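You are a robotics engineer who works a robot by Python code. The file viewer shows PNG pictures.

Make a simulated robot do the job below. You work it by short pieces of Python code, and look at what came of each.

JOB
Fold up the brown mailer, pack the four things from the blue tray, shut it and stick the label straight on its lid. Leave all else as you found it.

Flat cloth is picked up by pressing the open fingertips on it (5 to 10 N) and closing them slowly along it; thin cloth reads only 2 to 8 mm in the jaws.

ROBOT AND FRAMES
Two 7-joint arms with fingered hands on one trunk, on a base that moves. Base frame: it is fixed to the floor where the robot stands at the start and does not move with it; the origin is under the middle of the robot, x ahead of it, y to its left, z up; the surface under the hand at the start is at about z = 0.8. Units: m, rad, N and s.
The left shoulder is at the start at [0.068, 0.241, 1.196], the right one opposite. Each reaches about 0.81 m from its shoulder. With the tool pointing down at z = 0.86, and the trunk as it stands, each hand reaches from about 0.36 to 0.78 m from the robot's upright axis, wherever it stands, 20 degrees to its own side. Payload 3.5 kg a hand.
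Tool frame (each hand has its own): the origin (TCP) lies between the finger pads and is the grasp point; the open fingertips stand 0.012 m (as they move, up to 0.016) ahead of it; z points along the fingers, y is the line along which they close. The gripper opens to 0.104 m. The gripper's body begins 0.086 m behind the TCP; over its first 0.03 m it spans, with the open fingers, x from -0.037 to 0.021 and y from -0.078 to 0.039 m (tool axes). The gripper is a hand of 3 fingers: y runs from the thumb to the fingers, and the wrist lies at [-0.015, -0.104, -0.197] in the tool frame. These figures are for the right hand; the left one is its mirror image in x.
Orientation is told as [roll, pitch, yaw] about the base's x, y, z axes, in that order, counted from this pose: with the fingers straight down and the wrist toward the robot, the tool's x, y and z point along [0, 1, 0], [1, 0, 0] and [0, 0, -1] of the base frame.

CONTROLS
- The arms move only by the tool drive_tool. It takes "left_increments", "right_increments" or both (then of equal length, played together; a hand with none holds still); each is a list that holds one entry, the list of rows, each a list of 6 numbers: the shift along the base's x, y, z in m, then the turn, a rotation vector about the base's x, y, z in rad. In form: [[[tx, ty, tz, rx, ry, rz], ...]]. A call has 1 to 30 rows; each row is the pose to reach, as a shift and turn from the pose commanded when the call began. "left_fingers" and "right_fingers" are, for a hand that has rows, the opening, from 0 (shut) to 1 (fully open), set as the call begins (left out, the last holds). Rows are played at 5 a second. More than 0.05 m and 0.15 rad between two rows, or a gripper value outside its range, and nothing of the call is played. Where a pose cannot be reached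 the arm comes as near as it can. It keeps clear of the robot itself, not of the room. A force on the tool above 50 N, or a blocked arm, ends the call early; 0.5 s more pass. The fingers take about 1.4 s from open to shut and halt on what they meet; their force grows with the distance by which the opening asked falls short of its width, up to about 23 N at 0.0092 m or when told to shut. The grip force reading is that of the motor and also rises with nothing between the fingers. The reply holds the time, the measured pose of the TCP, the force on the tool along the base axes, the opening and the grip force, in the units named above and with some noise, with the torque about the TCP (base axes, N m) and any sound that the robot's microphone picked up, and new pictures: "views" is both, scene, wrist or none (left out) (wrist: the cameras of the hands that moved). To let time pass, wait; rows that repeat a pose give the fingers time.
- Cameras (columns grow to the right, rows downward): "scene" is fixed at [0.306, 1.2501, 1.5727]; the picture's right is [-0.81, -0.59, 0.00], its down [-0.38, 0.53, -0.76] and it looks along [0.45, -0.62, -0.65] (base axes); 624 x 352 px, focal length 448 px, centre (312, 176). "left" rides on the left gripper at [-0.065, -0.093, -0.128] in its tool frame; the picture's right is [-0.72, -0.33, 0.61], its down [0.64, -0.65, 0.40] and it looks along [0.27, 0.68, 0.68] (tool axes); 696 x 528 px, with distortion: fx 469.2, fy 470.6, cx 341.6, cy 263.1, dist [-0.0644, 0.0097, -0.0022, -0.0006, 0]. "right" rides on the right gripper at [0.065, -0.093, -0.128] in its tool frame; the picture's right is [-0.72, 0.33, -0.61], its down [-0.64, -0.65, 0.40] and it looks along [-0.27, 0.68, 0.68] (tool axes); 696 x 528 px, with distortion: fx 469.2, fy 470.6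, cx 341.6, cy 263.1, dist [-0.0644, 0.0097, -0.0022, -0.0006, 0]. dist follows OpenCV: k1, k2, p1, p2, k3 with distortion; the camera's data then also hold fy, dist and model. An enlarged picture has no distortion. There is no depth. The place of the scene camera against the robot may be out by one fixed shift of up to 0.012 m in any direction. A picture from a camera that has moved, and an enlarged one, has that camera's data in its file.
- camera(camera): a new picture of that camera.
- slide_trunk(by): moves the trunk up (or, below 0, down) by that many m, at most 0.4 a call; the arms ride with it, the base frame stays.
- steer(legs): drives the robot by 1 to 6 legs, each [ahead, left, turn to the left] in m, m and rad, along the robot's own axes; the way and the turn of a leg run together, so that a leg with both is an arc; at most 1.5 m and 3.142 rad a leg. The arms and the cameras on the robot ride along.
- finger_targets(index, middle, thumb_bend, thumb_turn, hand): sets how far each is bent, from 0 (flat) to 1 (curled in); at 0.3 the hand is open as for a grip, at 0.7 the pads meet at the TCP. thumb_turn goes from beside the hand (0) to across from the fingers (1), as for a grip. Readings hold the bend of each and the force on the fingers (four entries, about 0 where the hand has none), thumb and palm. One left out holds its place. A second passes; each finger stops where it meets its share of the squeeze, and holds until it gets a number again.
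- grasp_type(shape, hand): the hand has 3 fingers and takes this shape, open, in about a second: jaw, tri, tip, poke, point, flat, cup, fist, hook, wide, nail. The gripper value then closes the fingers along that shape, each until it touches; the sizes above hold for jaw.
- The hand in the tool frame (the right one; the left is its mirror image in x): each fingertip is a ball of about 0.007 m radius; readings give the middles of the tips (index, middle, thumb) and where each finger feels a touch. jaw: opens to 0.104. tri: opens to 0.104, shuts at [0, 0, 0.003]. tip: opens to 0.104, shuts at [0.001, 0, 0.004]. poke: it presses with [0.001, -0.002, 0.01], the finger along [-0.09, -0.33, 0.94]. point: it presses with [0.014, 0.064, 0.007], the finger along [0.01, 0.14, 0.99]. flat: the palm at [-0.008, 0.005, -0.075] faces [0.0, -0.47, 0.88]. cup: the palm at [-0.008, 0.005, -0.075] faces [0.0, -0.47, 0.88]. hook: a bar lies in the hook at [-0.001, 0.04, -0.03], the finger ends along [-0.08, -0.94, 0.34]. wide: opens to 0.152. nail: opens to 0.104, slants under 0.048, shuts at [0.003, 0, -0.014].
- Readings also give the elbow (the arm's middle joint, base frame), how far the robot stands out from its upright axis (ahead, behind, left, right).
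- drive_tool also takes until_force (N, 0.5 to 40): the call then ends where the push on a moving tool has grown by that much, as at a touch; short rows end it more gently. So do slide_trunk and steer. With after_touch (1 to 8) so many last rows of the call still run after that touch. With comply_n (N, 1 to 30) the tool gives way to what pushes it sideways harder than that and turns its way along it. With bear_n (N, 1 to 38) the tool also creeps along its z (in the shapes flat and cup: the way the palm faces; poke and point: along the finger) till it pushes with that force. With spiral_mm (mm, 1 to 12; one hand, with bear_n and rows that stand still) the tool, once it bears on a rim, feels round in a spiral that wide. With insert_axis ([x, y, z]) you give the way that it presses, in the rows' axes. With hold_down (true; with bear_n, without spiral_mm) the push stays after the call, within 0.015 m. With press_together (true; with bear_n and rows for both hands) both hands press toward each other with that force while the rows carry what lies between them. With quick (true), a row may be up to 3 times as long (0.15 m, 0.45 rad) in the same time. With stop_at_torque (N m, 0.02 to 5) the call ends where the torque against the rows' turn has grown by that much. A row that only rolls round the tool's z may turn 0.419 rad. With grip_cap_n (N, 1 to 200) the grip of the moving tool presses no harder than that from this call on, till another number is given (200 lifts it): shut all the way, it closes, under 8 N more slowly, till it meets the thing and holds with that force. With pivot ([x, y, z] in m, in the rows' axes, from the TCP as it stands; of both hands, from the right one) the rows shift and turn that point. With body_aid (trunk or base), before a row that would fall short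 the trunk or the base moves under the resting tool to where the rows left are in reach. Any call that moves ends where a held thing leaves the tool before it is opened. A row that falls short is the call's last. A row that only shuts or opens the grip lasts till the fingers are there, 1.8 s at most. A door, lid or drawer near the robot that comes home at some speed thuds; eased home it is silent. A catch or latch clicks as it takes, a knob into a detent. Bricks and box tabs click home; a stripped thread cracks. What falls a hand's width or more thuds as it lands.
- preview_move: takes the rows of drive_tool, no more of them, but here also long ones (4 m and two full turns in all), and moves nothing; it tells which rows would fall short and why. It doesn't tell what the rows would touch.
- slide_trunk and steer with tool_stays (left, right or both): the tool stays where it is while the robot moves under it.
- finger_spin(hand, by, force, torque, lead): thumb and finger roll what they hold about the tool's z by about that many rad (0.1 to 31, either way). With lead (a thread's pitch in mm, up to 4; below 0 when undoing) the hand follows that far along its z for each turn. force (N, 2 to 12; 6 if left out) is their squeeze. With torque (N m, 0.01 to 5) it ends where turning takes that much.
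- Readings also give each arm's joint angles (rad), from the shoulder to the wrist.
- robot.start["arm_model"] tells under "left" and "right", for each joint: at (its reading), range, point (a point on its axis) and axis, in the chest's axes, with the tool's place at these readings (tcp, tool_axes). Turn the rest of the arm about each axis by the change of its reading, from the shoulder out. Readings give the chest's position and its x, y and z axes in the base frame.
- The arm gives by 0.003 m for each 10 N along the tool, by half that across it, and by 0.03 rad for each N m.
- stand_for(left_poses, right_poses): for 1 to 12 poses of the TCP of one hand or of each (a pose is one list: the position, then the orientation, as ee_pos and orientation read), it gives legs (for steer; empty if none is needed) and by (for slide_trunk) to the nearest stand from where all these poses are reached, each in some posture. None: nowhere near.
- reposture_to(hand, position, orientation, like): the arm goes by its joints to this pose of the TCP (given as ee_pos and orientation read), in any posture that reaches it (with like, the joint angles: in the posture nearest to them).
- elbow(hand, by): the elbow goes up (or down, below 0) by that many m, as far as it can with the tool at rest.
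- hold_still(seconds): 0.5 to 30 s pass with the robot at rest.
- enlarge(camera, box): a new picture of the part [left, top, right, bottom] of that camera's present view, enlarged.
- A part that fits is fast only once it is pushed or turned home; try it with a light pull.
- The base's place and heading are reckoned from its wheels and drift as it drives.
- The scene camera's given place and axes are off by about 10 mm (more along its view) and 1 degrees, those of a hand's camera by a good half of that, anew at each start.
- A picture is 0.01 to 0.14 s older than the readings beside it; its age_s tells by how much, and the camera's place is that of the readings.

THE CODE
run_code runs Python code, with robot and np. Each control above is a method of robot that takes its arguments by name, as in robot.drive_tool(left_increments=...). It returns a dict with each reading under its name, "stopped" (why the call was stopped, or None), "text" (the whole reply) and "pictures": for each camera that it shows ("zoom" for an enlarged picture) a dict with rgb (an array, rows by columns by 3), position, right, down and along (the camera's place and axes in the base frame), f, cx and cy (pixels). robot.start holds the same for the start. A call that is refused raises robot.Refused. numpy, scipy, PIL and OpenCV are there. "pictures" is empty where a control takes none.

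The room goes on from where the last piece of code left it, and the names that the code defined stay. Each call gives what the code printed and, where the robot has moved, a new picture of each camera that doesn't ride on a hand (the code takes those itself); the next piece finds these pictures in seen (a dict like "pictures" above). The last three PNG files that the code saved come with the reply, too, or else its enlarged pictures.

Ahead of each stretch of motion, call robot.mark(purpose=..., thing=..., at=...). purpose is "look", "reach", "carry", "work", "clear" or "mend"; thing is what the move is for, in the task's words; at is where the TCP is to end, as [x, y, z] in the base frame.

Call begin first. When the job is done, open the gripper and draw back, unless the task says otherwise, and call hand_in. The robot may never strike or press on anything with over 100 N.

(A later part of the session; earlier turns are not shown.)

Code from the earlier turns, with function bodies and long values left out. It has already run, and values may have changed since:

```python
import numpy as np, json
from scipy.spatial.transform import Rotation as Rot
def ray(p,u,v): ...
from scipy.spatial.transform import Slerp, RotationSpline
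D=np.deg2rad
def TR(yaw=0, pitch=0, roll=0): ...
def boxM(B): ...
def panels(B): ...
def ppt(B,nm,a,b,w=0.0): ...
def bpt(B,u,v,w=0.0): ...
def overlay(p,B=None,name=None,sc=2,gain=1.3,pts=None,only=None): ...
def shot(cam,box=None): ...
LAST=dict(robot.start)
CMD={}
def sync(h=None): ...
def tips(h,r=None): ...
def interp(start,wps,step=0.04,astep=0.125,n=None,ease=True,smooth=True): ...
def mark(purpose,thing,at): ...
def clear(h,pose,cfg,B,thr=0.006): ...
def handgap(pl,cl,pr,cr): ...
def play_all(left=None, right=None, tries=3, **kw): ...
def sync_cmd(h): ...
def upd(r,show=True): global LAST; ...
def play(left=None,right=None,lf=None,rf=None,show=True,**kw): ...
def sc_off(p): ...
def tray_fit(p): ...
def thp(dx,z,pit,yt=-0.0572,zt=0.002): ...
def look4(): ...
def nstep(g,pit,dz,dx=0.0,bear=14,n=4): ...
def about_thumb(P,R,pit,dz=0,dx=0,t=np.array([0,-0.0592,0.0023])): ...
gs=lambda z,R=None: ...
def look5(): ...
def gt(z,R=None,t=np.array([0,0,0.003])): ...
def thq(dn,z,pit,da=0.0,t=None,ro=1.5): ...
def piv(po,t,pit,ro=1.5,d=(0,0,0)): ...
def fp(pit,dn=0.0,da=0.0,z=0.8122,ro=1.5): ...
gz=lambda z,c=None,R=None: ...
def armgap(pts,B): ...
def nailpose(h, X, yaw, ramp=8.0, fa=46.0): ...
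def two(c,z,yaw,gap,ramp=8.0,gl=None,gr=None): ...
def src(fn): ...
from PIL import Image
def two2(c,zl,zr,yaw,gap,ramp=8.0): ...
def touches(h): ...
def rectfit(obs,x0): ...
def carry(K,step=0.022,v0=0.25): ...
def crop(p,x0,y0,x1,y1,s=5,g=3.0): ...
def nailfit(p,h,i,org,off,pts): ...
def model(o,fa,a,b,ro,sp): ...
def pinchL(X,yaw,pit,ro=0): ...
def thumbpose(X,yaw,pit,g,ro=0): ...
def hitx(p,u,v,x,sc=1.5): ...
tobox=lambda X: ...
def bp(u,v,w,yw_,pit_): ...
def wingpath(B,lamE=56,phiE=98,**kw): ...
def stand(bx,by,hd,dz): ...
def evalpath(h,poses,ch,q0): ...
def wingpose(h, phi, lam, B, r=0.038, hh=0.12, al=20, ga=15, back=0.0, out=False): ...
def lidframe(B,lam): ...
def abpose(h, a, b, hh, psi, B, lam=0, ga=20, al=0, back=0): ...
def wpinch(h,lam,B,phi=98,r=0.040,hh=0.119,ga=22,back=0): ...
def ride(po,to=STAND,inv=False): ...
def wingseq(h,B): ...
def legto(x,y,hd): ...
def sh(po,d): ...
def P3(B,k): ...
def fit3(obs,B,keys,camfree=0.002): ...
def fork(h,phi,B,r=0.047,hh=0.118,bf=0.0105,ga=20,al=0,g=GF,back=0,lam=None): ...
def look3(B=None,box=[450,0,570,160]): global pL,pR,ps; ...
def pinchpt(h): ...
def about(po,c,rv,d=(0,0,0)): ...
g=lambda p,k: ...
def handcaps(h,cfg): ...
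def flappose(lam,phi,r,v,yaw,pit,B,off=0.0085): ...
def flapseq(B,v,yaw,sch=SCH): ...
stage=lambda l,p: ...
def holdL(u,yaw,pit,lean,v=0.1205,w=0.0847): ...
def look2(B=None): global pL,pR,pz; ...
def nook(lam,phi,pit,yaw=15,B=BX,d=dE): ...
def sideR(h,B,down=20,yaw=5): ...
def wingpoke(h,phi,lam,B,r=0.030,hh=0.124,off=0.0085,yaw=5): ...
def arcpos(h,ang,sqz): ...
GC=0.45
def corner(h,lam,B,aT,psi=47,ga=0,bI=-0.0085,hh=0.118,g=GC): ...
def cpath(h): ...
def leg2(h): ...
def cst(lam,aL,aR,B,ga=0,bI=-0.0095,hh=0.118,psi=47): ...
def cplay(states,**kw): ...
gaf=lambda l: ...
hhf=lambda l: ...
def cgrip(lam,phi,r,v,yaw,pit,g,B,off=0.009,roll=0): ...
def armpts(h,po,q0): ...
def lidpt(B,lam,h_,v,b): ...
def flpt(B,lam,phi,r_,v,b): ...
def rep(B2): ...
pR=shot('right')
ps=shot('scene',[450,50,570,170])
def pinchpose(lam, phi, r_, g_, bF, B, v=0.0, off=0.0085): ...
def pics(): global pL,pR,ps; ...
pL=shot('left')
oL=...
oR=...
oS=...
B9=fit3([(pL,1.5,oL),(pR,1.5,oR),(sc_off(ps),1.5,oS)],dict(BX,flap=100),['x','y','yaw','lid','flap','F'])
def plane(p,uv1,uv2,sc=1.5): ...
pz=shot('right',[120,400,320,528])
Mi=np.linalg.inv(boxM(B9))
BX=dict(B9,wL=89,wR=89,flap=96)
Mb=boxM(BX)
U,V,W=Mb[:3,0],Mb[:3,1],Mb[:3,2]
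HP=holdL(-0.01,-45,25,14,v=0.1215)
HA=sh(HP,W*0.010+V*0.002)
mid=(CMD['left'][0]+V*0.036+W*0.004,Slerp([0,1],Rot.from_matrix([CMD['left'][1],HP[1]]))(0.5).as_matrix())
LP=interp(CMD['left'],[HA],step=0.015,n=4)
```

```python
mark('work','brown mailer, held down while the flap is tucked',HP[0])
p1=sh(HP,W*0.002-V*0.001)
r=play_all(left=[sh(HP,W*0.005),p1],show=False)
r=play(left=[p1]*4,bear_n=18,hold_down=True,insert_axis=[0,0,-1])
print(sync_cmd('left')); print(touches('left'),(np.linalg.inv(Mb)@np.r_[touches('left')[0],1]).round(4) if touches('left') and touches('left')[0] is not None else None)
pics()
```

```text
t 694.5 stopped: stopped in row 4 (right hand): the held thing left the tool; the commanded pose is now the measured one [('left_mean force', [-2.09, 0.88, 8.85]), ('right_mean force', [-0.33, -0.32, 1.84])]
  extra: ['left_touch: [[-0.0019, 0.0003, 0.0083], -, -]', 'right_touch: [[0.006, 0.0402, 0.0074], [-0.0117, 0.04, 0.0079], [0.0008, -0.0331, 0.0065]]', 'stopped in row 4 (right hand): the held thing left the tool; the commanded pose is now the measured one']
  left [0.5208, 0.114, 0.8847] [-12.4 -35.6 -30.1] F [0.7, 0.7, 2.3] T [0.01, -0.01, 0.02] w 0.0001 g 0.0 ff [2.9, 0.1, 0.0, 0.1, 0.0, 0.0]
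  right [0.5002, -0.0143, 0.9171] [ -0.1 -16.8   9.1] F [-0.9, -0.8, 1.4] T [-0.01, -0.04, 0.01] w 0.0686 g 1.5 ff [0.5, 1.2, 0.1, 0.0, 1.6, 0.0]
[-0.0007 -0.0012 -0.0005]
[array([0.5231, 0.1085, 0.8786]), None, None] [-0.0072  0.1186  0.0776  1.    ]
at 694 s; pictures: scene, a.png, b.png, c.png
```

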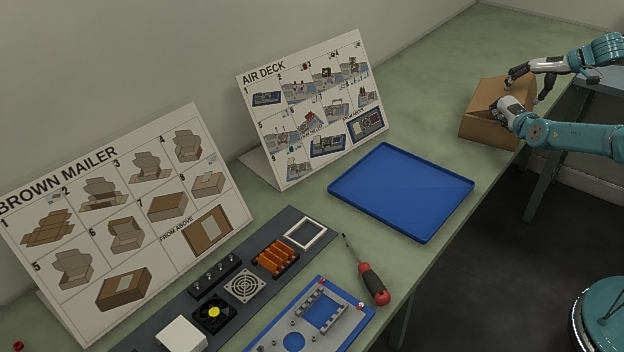

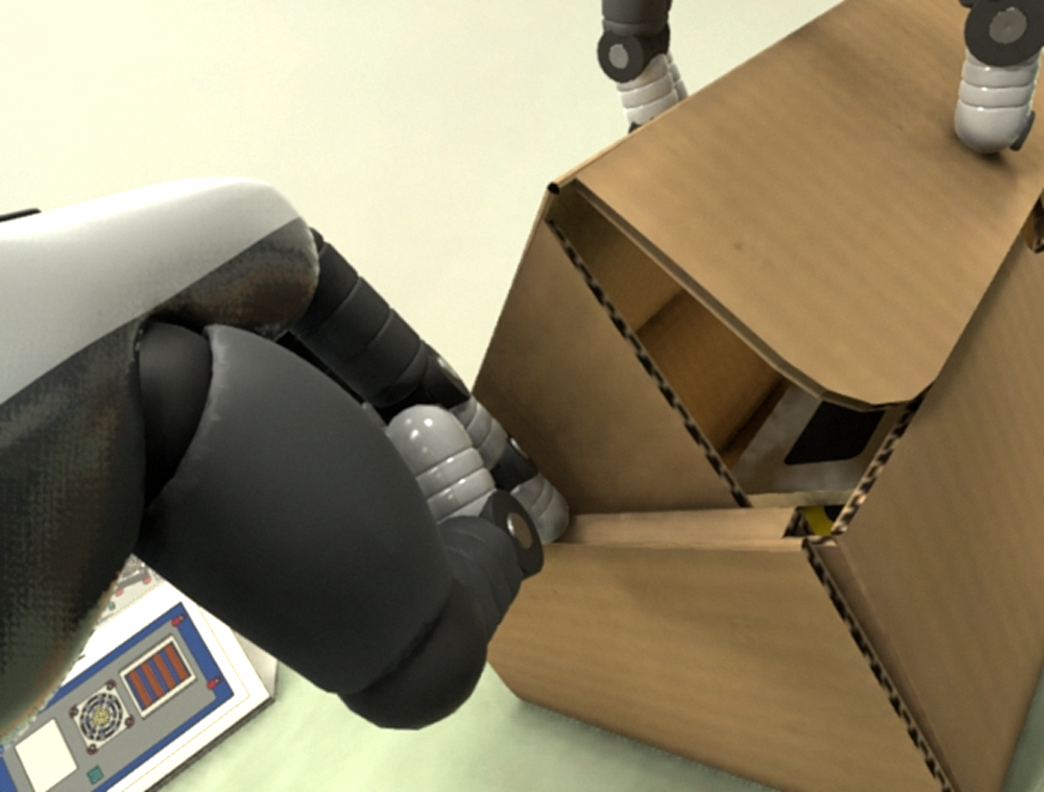

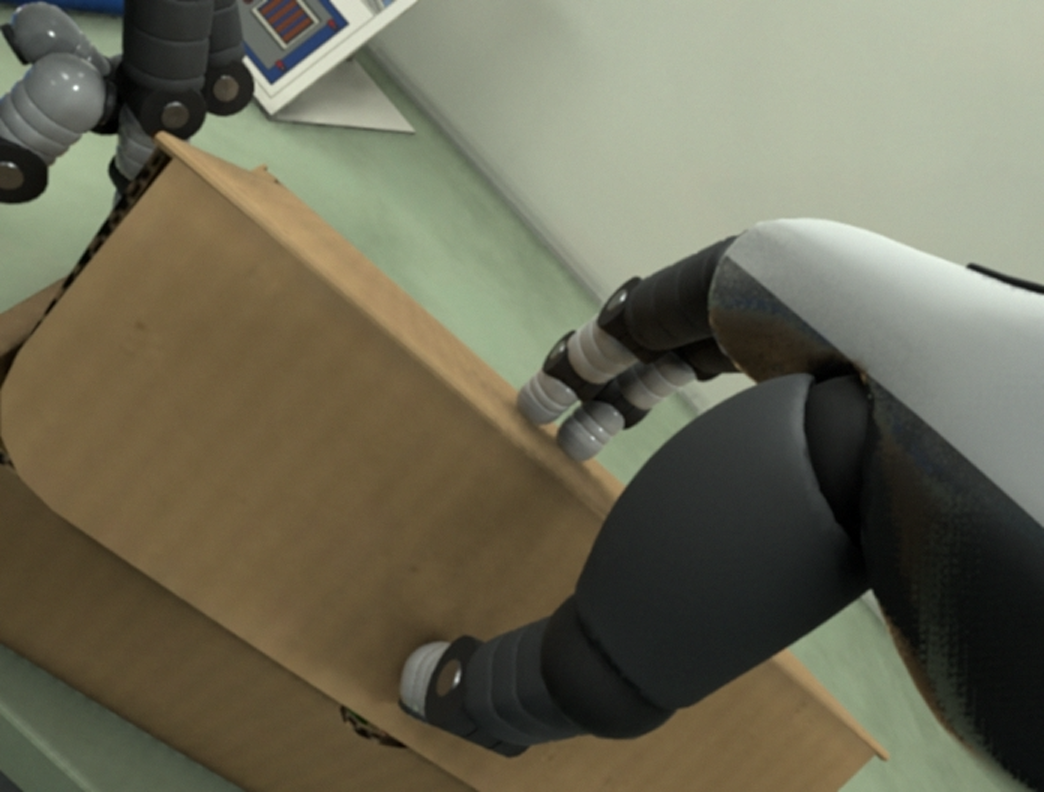

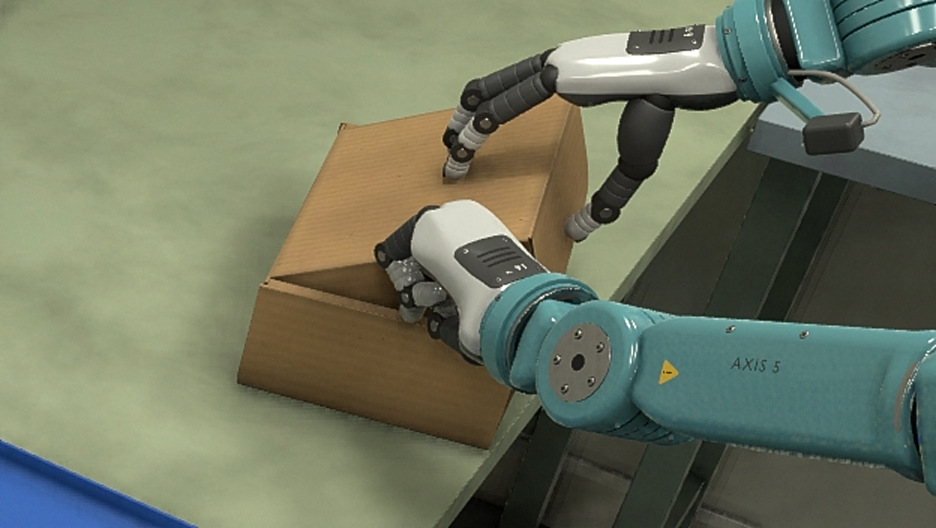

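```python
BX=dict(BX,x=0.5495,lid=65.3)
sync('right'); rep(BX)
G2=0.68
po,hF,pit=pinchpose(61.3,92,.047,G2,-0.0085,BX,v=0.002); print(po[0].round(4),CMD['right'][0].round(4),hF,pit)
r=play_all(right=interp(CMD['right'],[po],n=2,ease=False),rf=G2)
r=play(left=[CMD['left']]*5,bear_n=20,hold_down=True,insert_axis=[0,0,-1])
print(sync_cmd('left')); pics(); print(LAST['right_bend'],LAST['right_fingertips'],touches('right'),touches('left'))
```

```text
flap tip [-0.0868  0.      0.0743  1.    ] F top inner [-0.0834 -0.      0.0752  1.    ]
thumb in flap frame [ 0.0449  0.002  -0.01    1.    ]
L index in lid frame [0.0833 0.1209 0.0319 1.    ] R index [ 0.0993  0.0076 -0.0085  1.    ]
[ 0.5051 -0.0125  0.9256] [ 0.5002 -0.0143  0.9171] 0.09875579801250353 11.885607065634211
t 695.4 stopped: None []
  extra: ['left_touch: [[-0.0017, 0.0004, 0.0087], -, -]', 'right_touch: [-, -, [0.0006, -0.0368, 0.0069]]']
  left [0.5212, 0.1115, 0.8852] [-12.4 -35.6 -30.1] F [-0.3, 1.0, 3.8] T [0.0, -0.02, 0.03] w 0.0001 g 0.0 ff [3.2, 0.0, 0.0, 0.1, 0.0, 0.0]
  right [0.5043, -0.0123, 0.924] [ -0.1 -11.5   9.2] F [-0.9, -0.5, 0.7] T [-0.01, 0.02, 0.02] w 0.0698 g 0.1 ff [0.0, 0.2, 0.0, 0.0, 1.4, 0.1]
t 696.8 stopped: None [('left_mean force', [-0.5, 1.72, 13.79]), ('right_mean force', [-0.79, -0.7, 1.14])]
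  extra: ['left_still pressing with: 20', 'left_touch: [[-0.0022, 0.001, 0.0083], -, -]', 'right_touch: [-, [-0.0109, 0.0419, 0.0102], [0.0013, -0.0361, 0.0083]]']
  left [0.5213, 0.1129, 0.8842] [-12.6 -36.7 -30. ] F [-1.4, 2.0, 20.0] T [-0.08, -0.04, 0.02] w 0.0001 g 0.0 ff [20.1, 0.0, 0.0, 0.0, 0.1, 0.1]
  right [0.5025, -0.0119, 0.9253] [  0.  -11.8   9.2] F [-0.4, -1.6, 2.1] T [-0.04, -0.03, 0.03] w 0.0684 g 0.0 ff [0.1, 1.6, 0.0, 0.1, 1.8, 0.0]
[-0.0008 -0.0007 -0.0141]
[0.42, 0.42, 0.44, 0.99] [[0.0055, 0.0426, 0.0025], [-0.0109, 0.0428, 0.0042], [0.001, -0.0392, 0.0022]] [None, array([ 0.5468, -0.0158,  0.9239]), array([ 0.4691, -0.016 ,  0.9098])] [array([0.524 , 0.1068, 0.8787]), None, None]
at 697 s; pictures: scene, a.png, b.png, c.png
```

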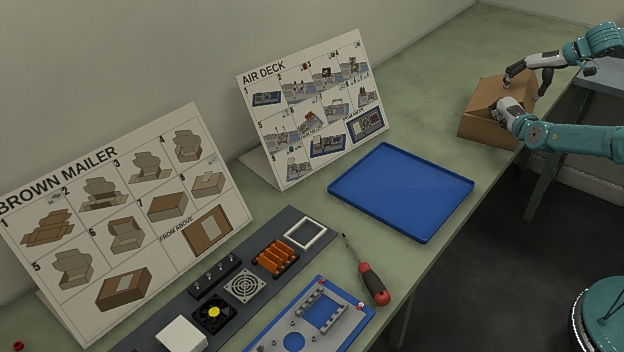

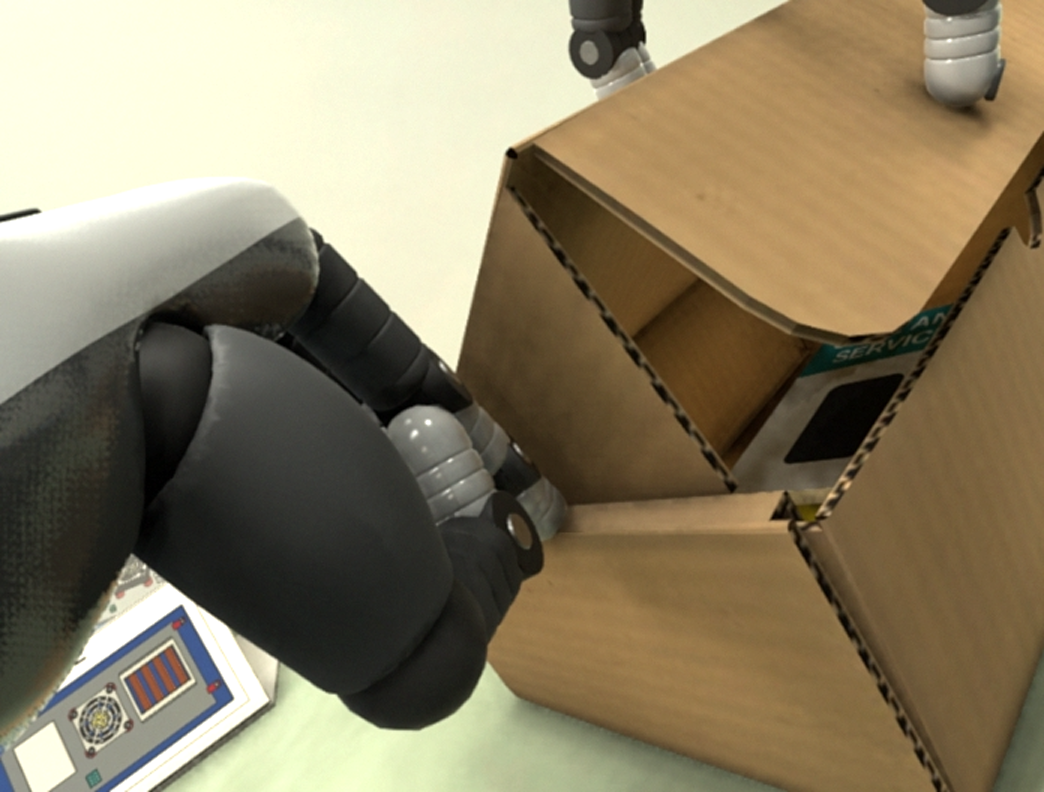

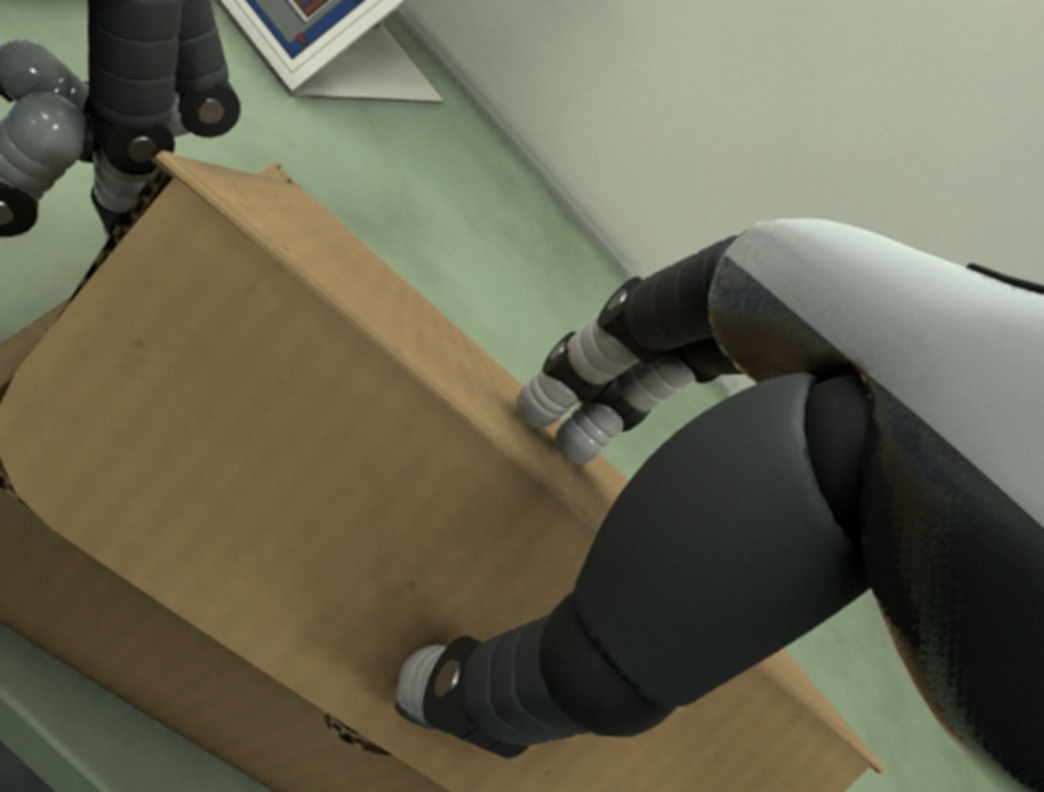

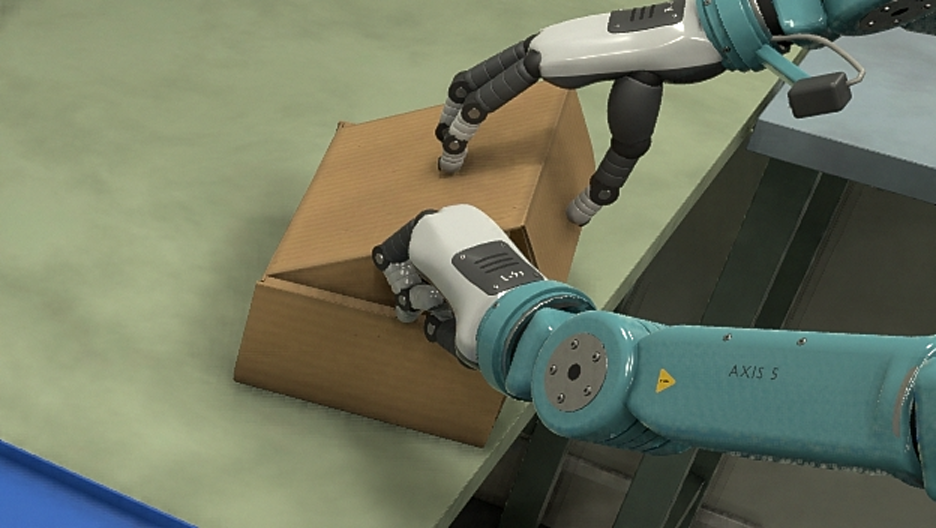

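```python
BX=dict(BX,x=0.5515,lid=62,flap=91); rep(BX)
po,hF,pit=pinchpose(61.8,108.5,.0465,0.655,-0.0092,BX,v=0.002)
Tnow=tips('right')[2]; Tnew=flpt(BX,61.8,108.5,.0465,0.002,-0.0085); print(Tnew-Tnow,po[0]-CMD['right'][0],hF,pit)
mark('work','front flap of the brown mailer',po[0])
r=play_all(right=interp(CMD['right'],[po],n=3,ease=False))
pics(); print(LAST['right_bend'],LAST['right_fingertips'],touches('right'),touches('left'))
```

```text
flap tip [-0.0922  0.      0.0866  1.    ] F top inner [-0.0834  0.      0.0752  1.    ]
thumb in flap frame [ 0.0441  0.0043 -0.0094  1.    ]
L index in lid frame [0.0825 0.1202 0.0366 1.    ] R index [ 0.1026  0.0089 -0.0078  1.    ]
[ 0.0126 -0.0003 -0.0088] [ 0.012   0.0016 -0.0061] 0.08887652540390248 14.149730387396808
t 697.8 stopped: None []
  extra: ['left_still pressing with: 20', 'left_touch: [[-0.0024, 0.0008, 0.0074], -, -]', 'right_touch: [-, -, [0.0005, -0.036, 0.0063]]']
  left [0.5212, 0.113, 0.8842] [-12.6 -36.7 -30. ] F [-0.7, 1.6, 19.8] T [-0.11, -0.05, -0.01] w 0.0001 g 0.0 ff [19.6, 0.1, 0.1, 0.0, 0.0, 0.0]
  right [0.5161, -0.0113, 0.921] [  0.1 -13.6   9.4] F [-2.4, -0.1, 2.9] T [0.02, 0.08, 0.03] w 0.0677 g 0.1 ff [0.1, 0.0, 0.0, 0.1, 3.2, 0.0]
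[0.42, 0.44, 0.44, 0.99] [[0.0055, 0.0426, 0.0025], [-0.0101, 0.0408, 0.0037], [0.0011, -0.0406, 0.0027]] [None, None, array([ 0.483 , -0.0163,  0.9064])] [array([0.5232, 0.1072, 0.8793]), None, None]
at 698 s; pictures: scene, a.png, b.png, c.png
```

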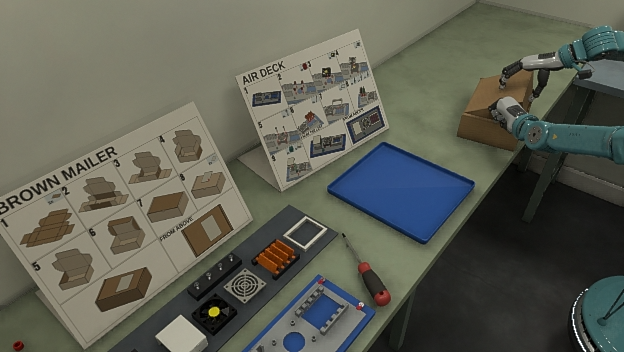

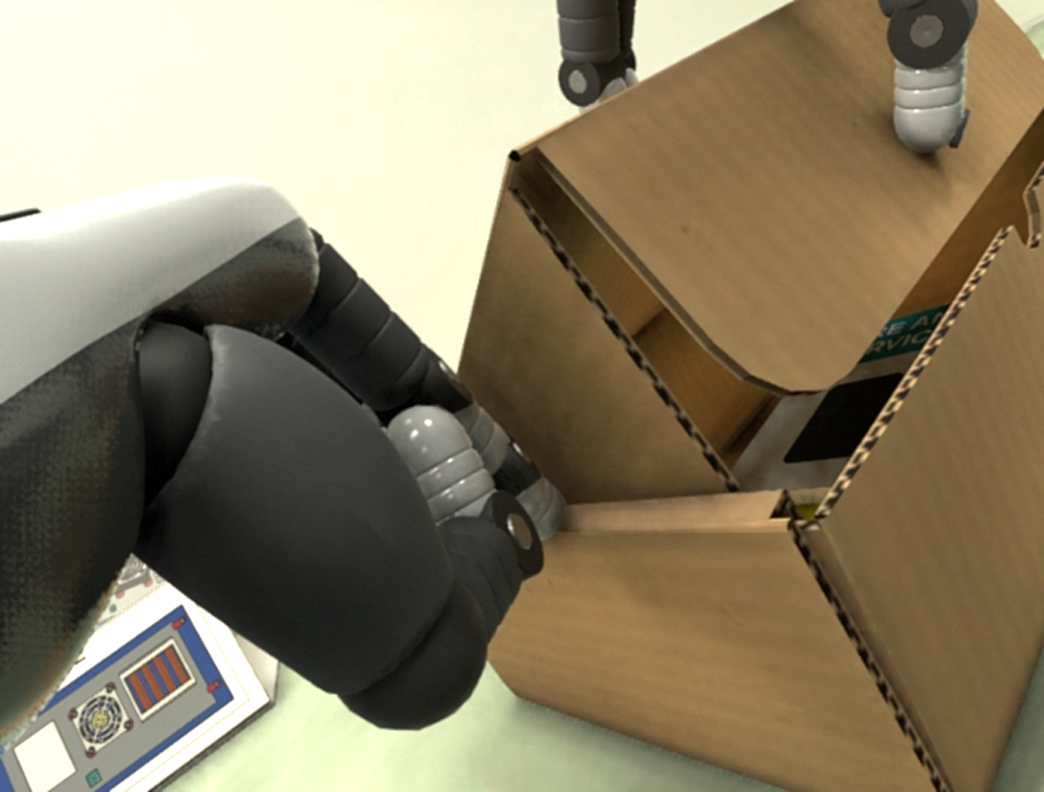

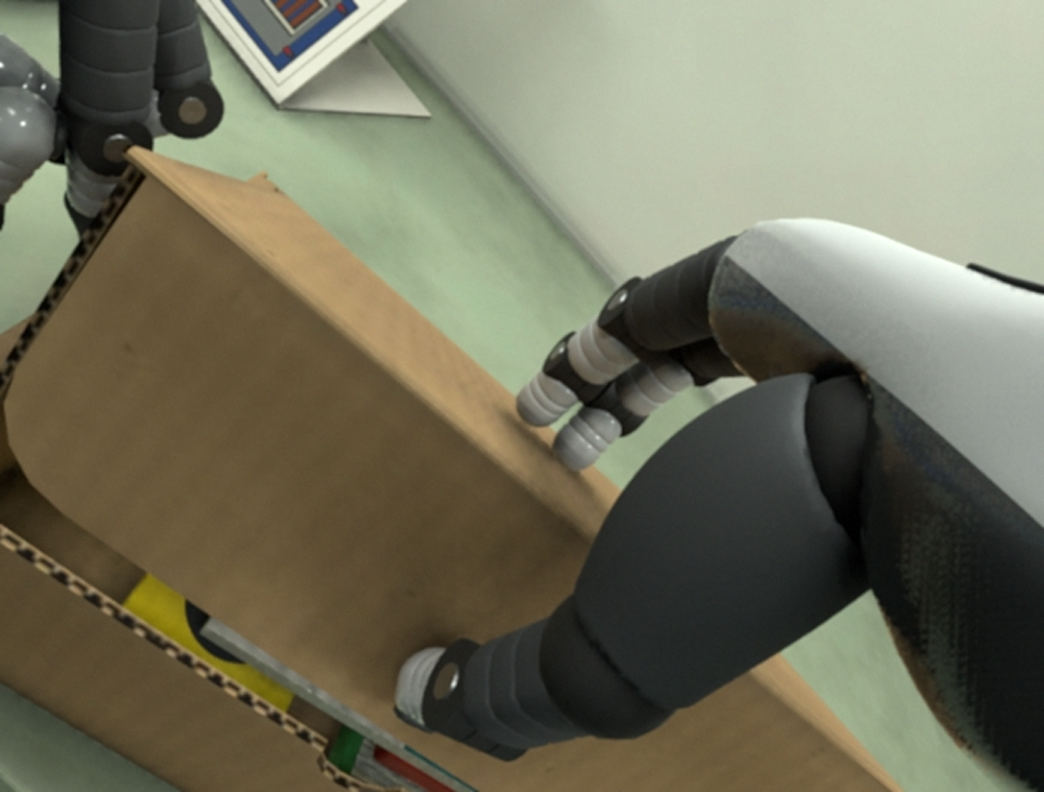

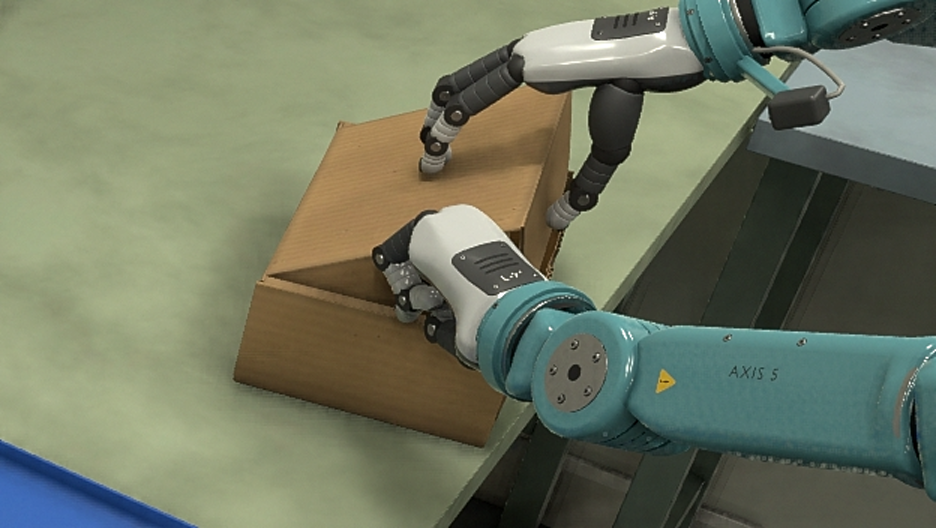

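```python
hinge=lidframe(BX,62)[0]
c0=CMD['right']
RP=[about(c0,hinge,-V*D(d),d=-U*0.002*d/8) for d in (1.5,3.5,5.5,7.2,8.2)]
print(RP[-1][0]-c0[0],clear('right',RP[-1],0.66,dict(BX,lid=70.2,flap=105),0.006))
r=play_all(right=RP)
pics(); print(LAST['right_bend'],LAST['right_fingertips'],touches('right'),touches('left'))
```

```text
[-0.0069 -0.0011 -0.0168] ['F/thumb2+ 2', 'lid/middle2- -0', 'flap/thumb2- -1']
t 699.1 stopped: None []
  extra: ['left_still pressing with: 20', 'left_touch: [[-0.0012, 0.0009, 0.0081], -, -]', 'right_touch: [-, [-0.0104, 0.0391, 0.0074], [0.0014, -0.0351, 0.006]]']
  left [0.5212, 0.1129, 0.8842] [-12.7 -36.7 -30. ] F [-1.3, 2.6, 18.6] T [-0.05, -0.07, -0.01] w 0.0001 g 0.1 ff [19.2, 0.0, 0.1, 0.0, 0.0, 0.0]
  right [0.5085, -0.0106, 0.9039] [ -0.3 -22.1   9.5] F [-1.4, 0.1, 3.2] T [-0.04, 0.0, 0.0] w 0.0671 g 0.1 ff [0.1, 0.8, 0.0, 0.1, 2.1, 0.1]
[0.42, 0.42, 0.45, 0.99] [[0.0055, 0.0426, 0.0025], [-0.0111, 0.0429, 0.0037], [0.0012, -0.04, 0.0028]] [None, array([ 0.5487, -0.0145,  0.9118]), array([ 0.4784, -0.0142,  0.8852])] [array([0.5243, 0.1077, 0.8786]), None, None]
at 699 s; pictures: scene, a.png, b.png, c.png
```

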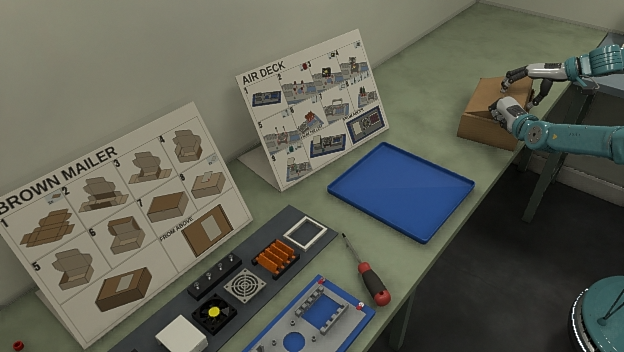

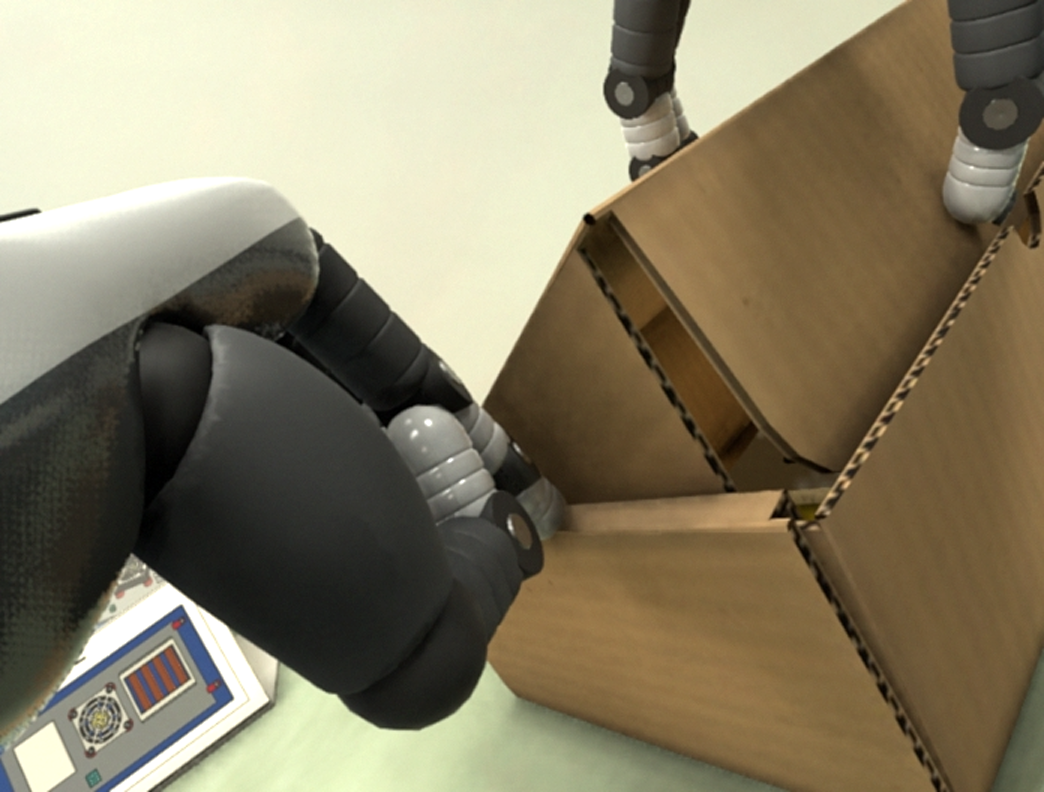

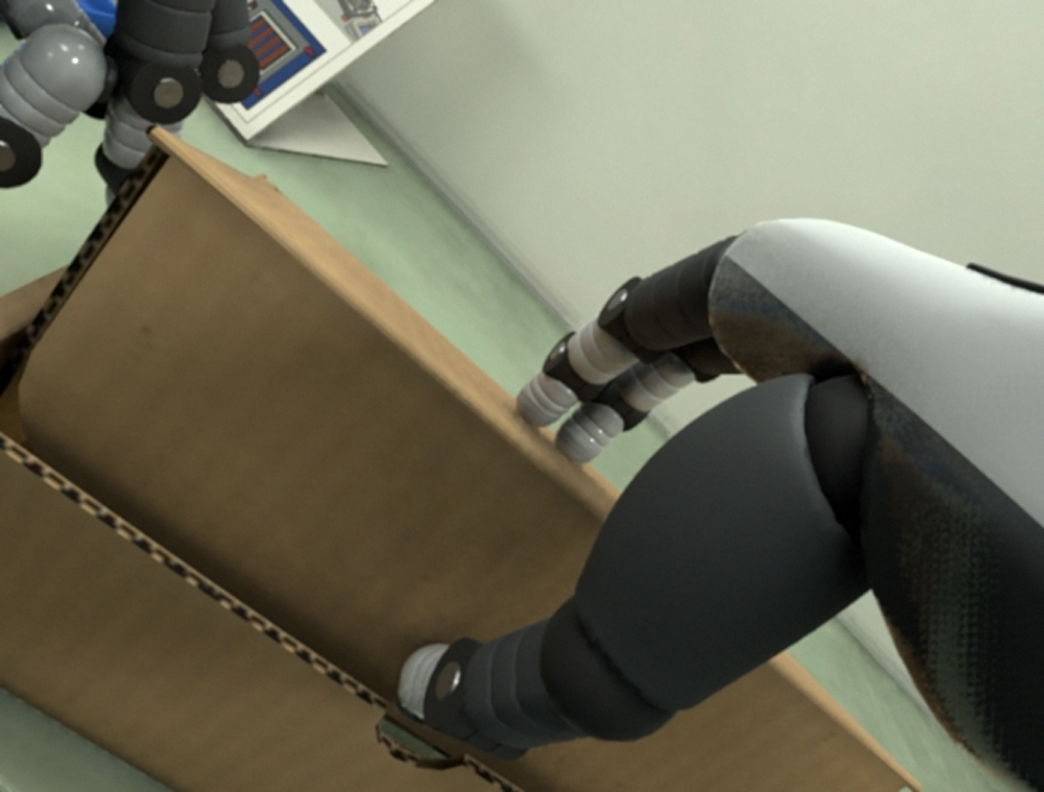

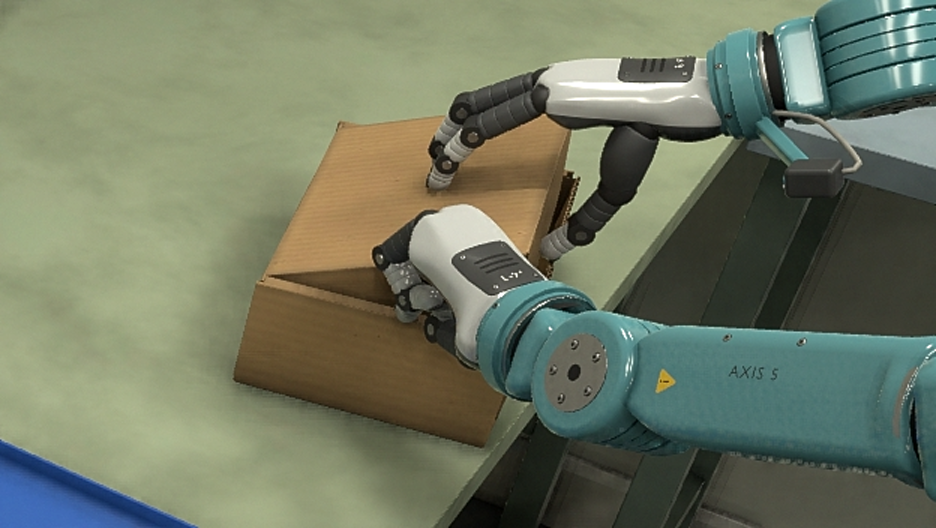

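```python
Ft=np.array([-0.003,0.0425,0.0035])
def lidpress(lam,h_,pit,B,v=0.0,b=-0.0075):
    R=TR(B['yaw'],pit,0); return (lidpt(B,lam,h_,v,b)-R@Ft,R)
Ml=np.linalg.inv(panels(dict(BX,lid=70))['lid'][0]); print((Ml@np.r_[CMD['right'][0]+CMD['right'][1]@Ft,1]).round(4))
seq=[(70.8,0.098,20),(71.8,0.110,17.5),(73.5,0.122,15),(76,0.131,13),(79,0.135,12),(82,0.136,12),(84.5,0.136,12),(86,0.136,12)]
RP=[lidpress(l,h_,p_,BX) for l,h_,p_ in seq]
print([clear('right',p,0.66,dict(BX,lid=l,flap=165-l+ (l-70)*0.7),0.004) for p,(l,_,_) in zip(RP,seq)])
mark('work','lid of the brown mailer',RP[-1][0])
r=play_all(right=RP)
pics(); print(LAST['right_bend'],LAST['right_fingertips'],touches('right'),touches('left'))
```

```text
[ 0.0894 -0.001  -0.0091  1.    ]
[['lid/middle2- -2', 'flap/thumb2- 2'], ['lid/middle2- -2'], ['lid/middle2- -2'], ['lid/middle2- -2'], ['lid/middle2- -2'], ['lid/middle2- -2'], ['lid/middle2- -2'], ['lid/middle2- -2']]
t 701.2 stopped: None []
  extra: ['left_still pressing with: 20', 'left_touch: [[-0.0009, 0.0003, 0.0075], -, -]', 'right_touch: [-, [-0.0087, 0.0406, 0.0119], -]']
  left [0.5215, 0.1128, 0.8843] [-12.7 -36.7 -30. ] F [-0.3, 1.9, 19.4] T [-0.1, -0.05, 0.01] w 0.0001 g 0.0 ff [19.3, 0.0, 0.0, 0.0, 0.0, 0.0]
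  right [0.4552, -0.0195, 0.888] [ -0.1 -12.    9.3] F [0.3, -0.1, 2.6] T [0.03, -0.08, -0.02] w 0.0672 g 0.0 ff [0.0, 1.9, 0.1, 0.0, 0.0, 0.0]
[0.42, 0.44, 0.45, 0.99] [[0.0058, 0.0428, 0.0037], [-0.0112, 0.0398, 0.0046], [0.0009, -0.0408, 0.0036]] [None, array([ 0.4982, -0.0213,  0.8848]), None] [array([0.5241, 0.1084, 0.8788]), None, None]
at 701 s; pictures: scene, a.png, b.png, c.png
```

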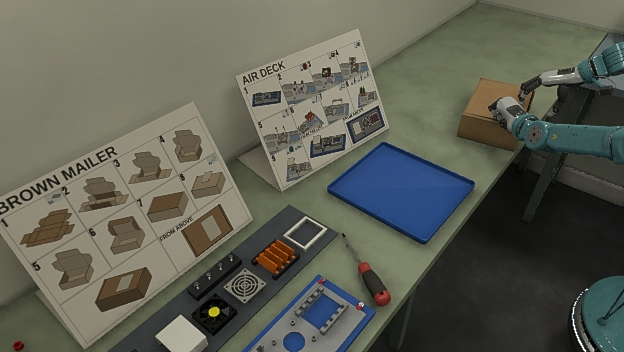

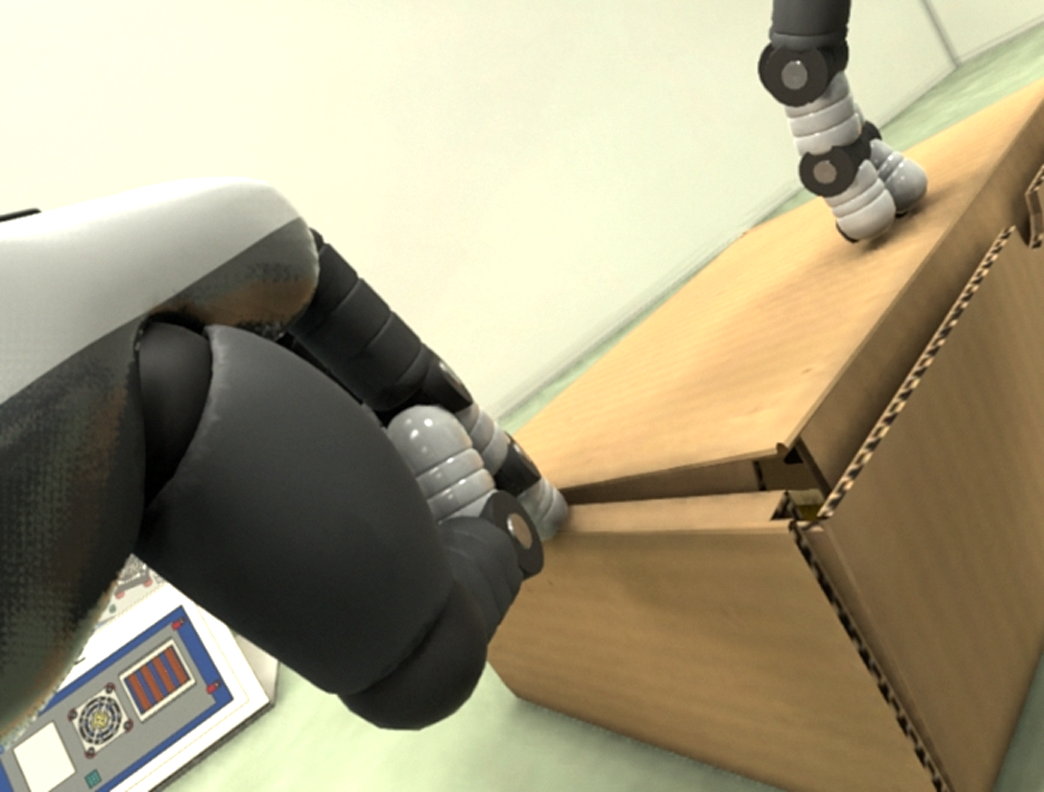

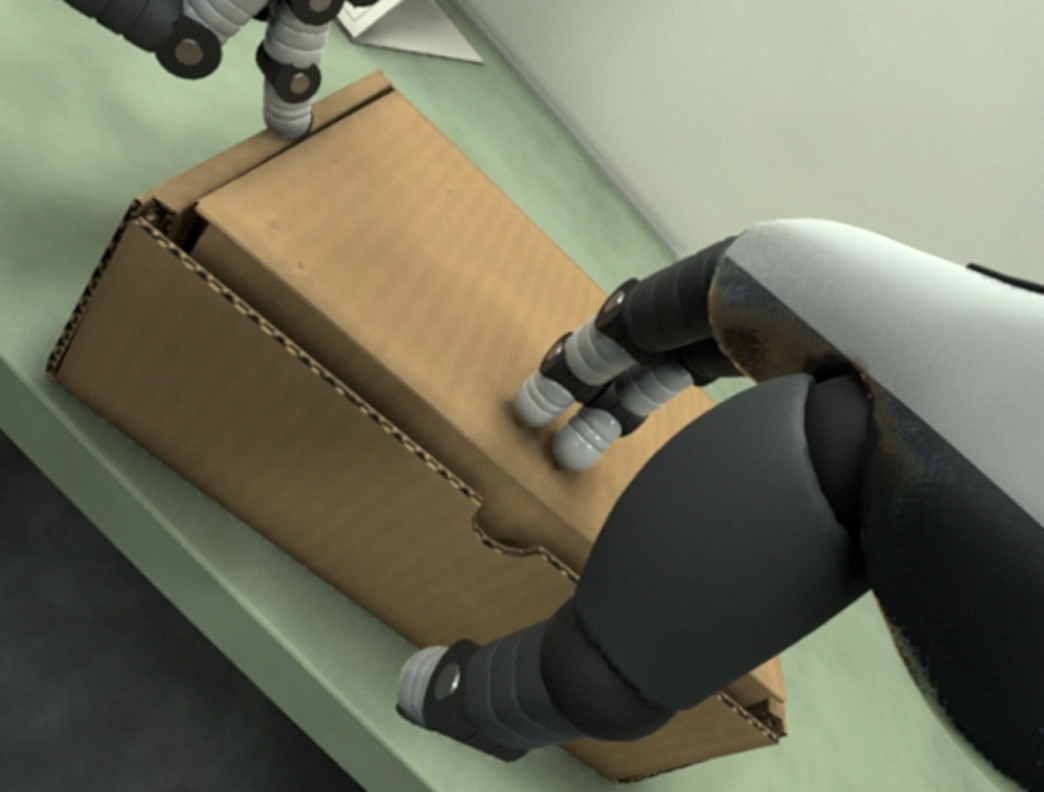

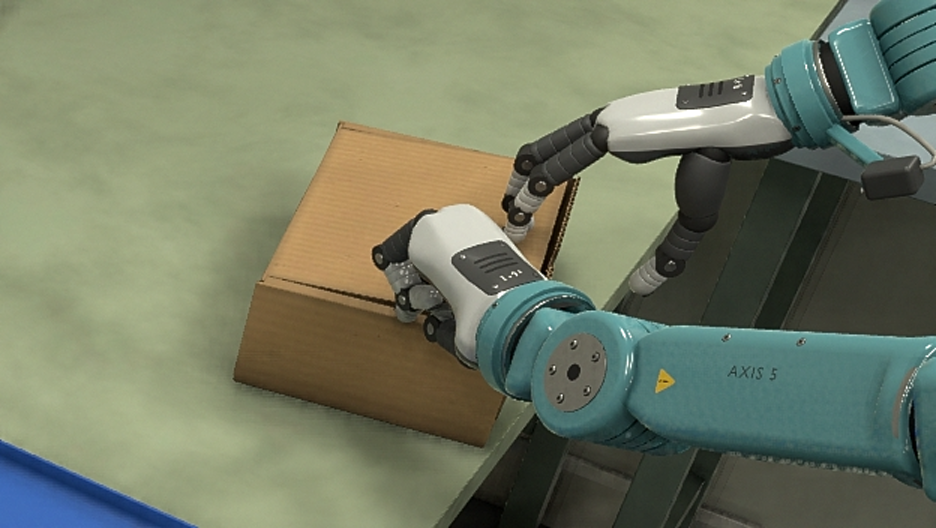

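```python
c0=CMD['right']
r=play(right=[sh(c0,[0,0,-d]) for d in (0.004,0.008,0.011,0.014,0.017,0.020)],until_force=6)
pics(); print(LAST['text'][-700:]); print(touches('right'))
```

```text
t 702.9 stopped: stopped in row 6 (right hand): the force on the tool changed by as much as was asked; the commanded pose now lies on the row's line, as far along as the tool got []
  extra: ['left_still pressing with: 20', 'left_touch: [[-0.001, 0.0026, 0.0082], -, -]', 'right_touch: [-, [-0.0091, 0.043, 0.0118], -]', "stopped in row 6 (right hand): the force on the tool changed by as much as was asked; the commanded pose now lies on the row's line, as far along as the tool got"]
  left [0.5211, 0.113, 0.8833] [-12.7 -36.7 -30. ] F [-3.2, 2.3, 19.8] T [-0.08, -0.07, -0.02] w 0.0001 g 0.1 ff [19.9, 0.0, 0.0, 0.0, 0.0, 0.0]
  right [0.4545, -0.0193, 0.8774] [ -0.1 -12.2   9.2] F [-0.8, -0.1, 1.2] T [0.01, -0.09, -0.06] w 0.0683 g 0.0 ff [0.1, 1.6, 0.1, 0.0, 0.1, 0.0]
0.0408, 0.0036]]
right_touch: [-, [-0.0091, 0.043, 0.0118], -]
right_joint angles: [0.925, 0.204, -1.066, 1.606, 0.084, -1.33, 0.993]
right_elbow: [0.1885, -0.2997, 0.9997]
right joints allow a turn about the tool's z of: [1.571, -2.094]
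trunk travel left (down, up): [-0.296, 0.458]
robot x, y, heading: [-0.1192, -0.0423, 0.059]
stands out: [0.681, 0.24, 0.47, 0.345]
chest position: [-0.0738, -0.0374, 1.2012]
chest axes: [[0.9901, 0.0565, -0.1288], [-0.057, 0.9984, 0.0], [0.1286, 0.0073, 0.9917]]
stops so far: 1, the hardest at 51 N
stopped in row 6 (right hand): the force on the tool changed by as much as was asked; the commanded pose now lies on the row's line, as far along as the tool got
[None, array([ 0.4999, -0.0212,  0.875 ]), None]
at 703 s; pictures: scene, a.png, b.png, c.png
```

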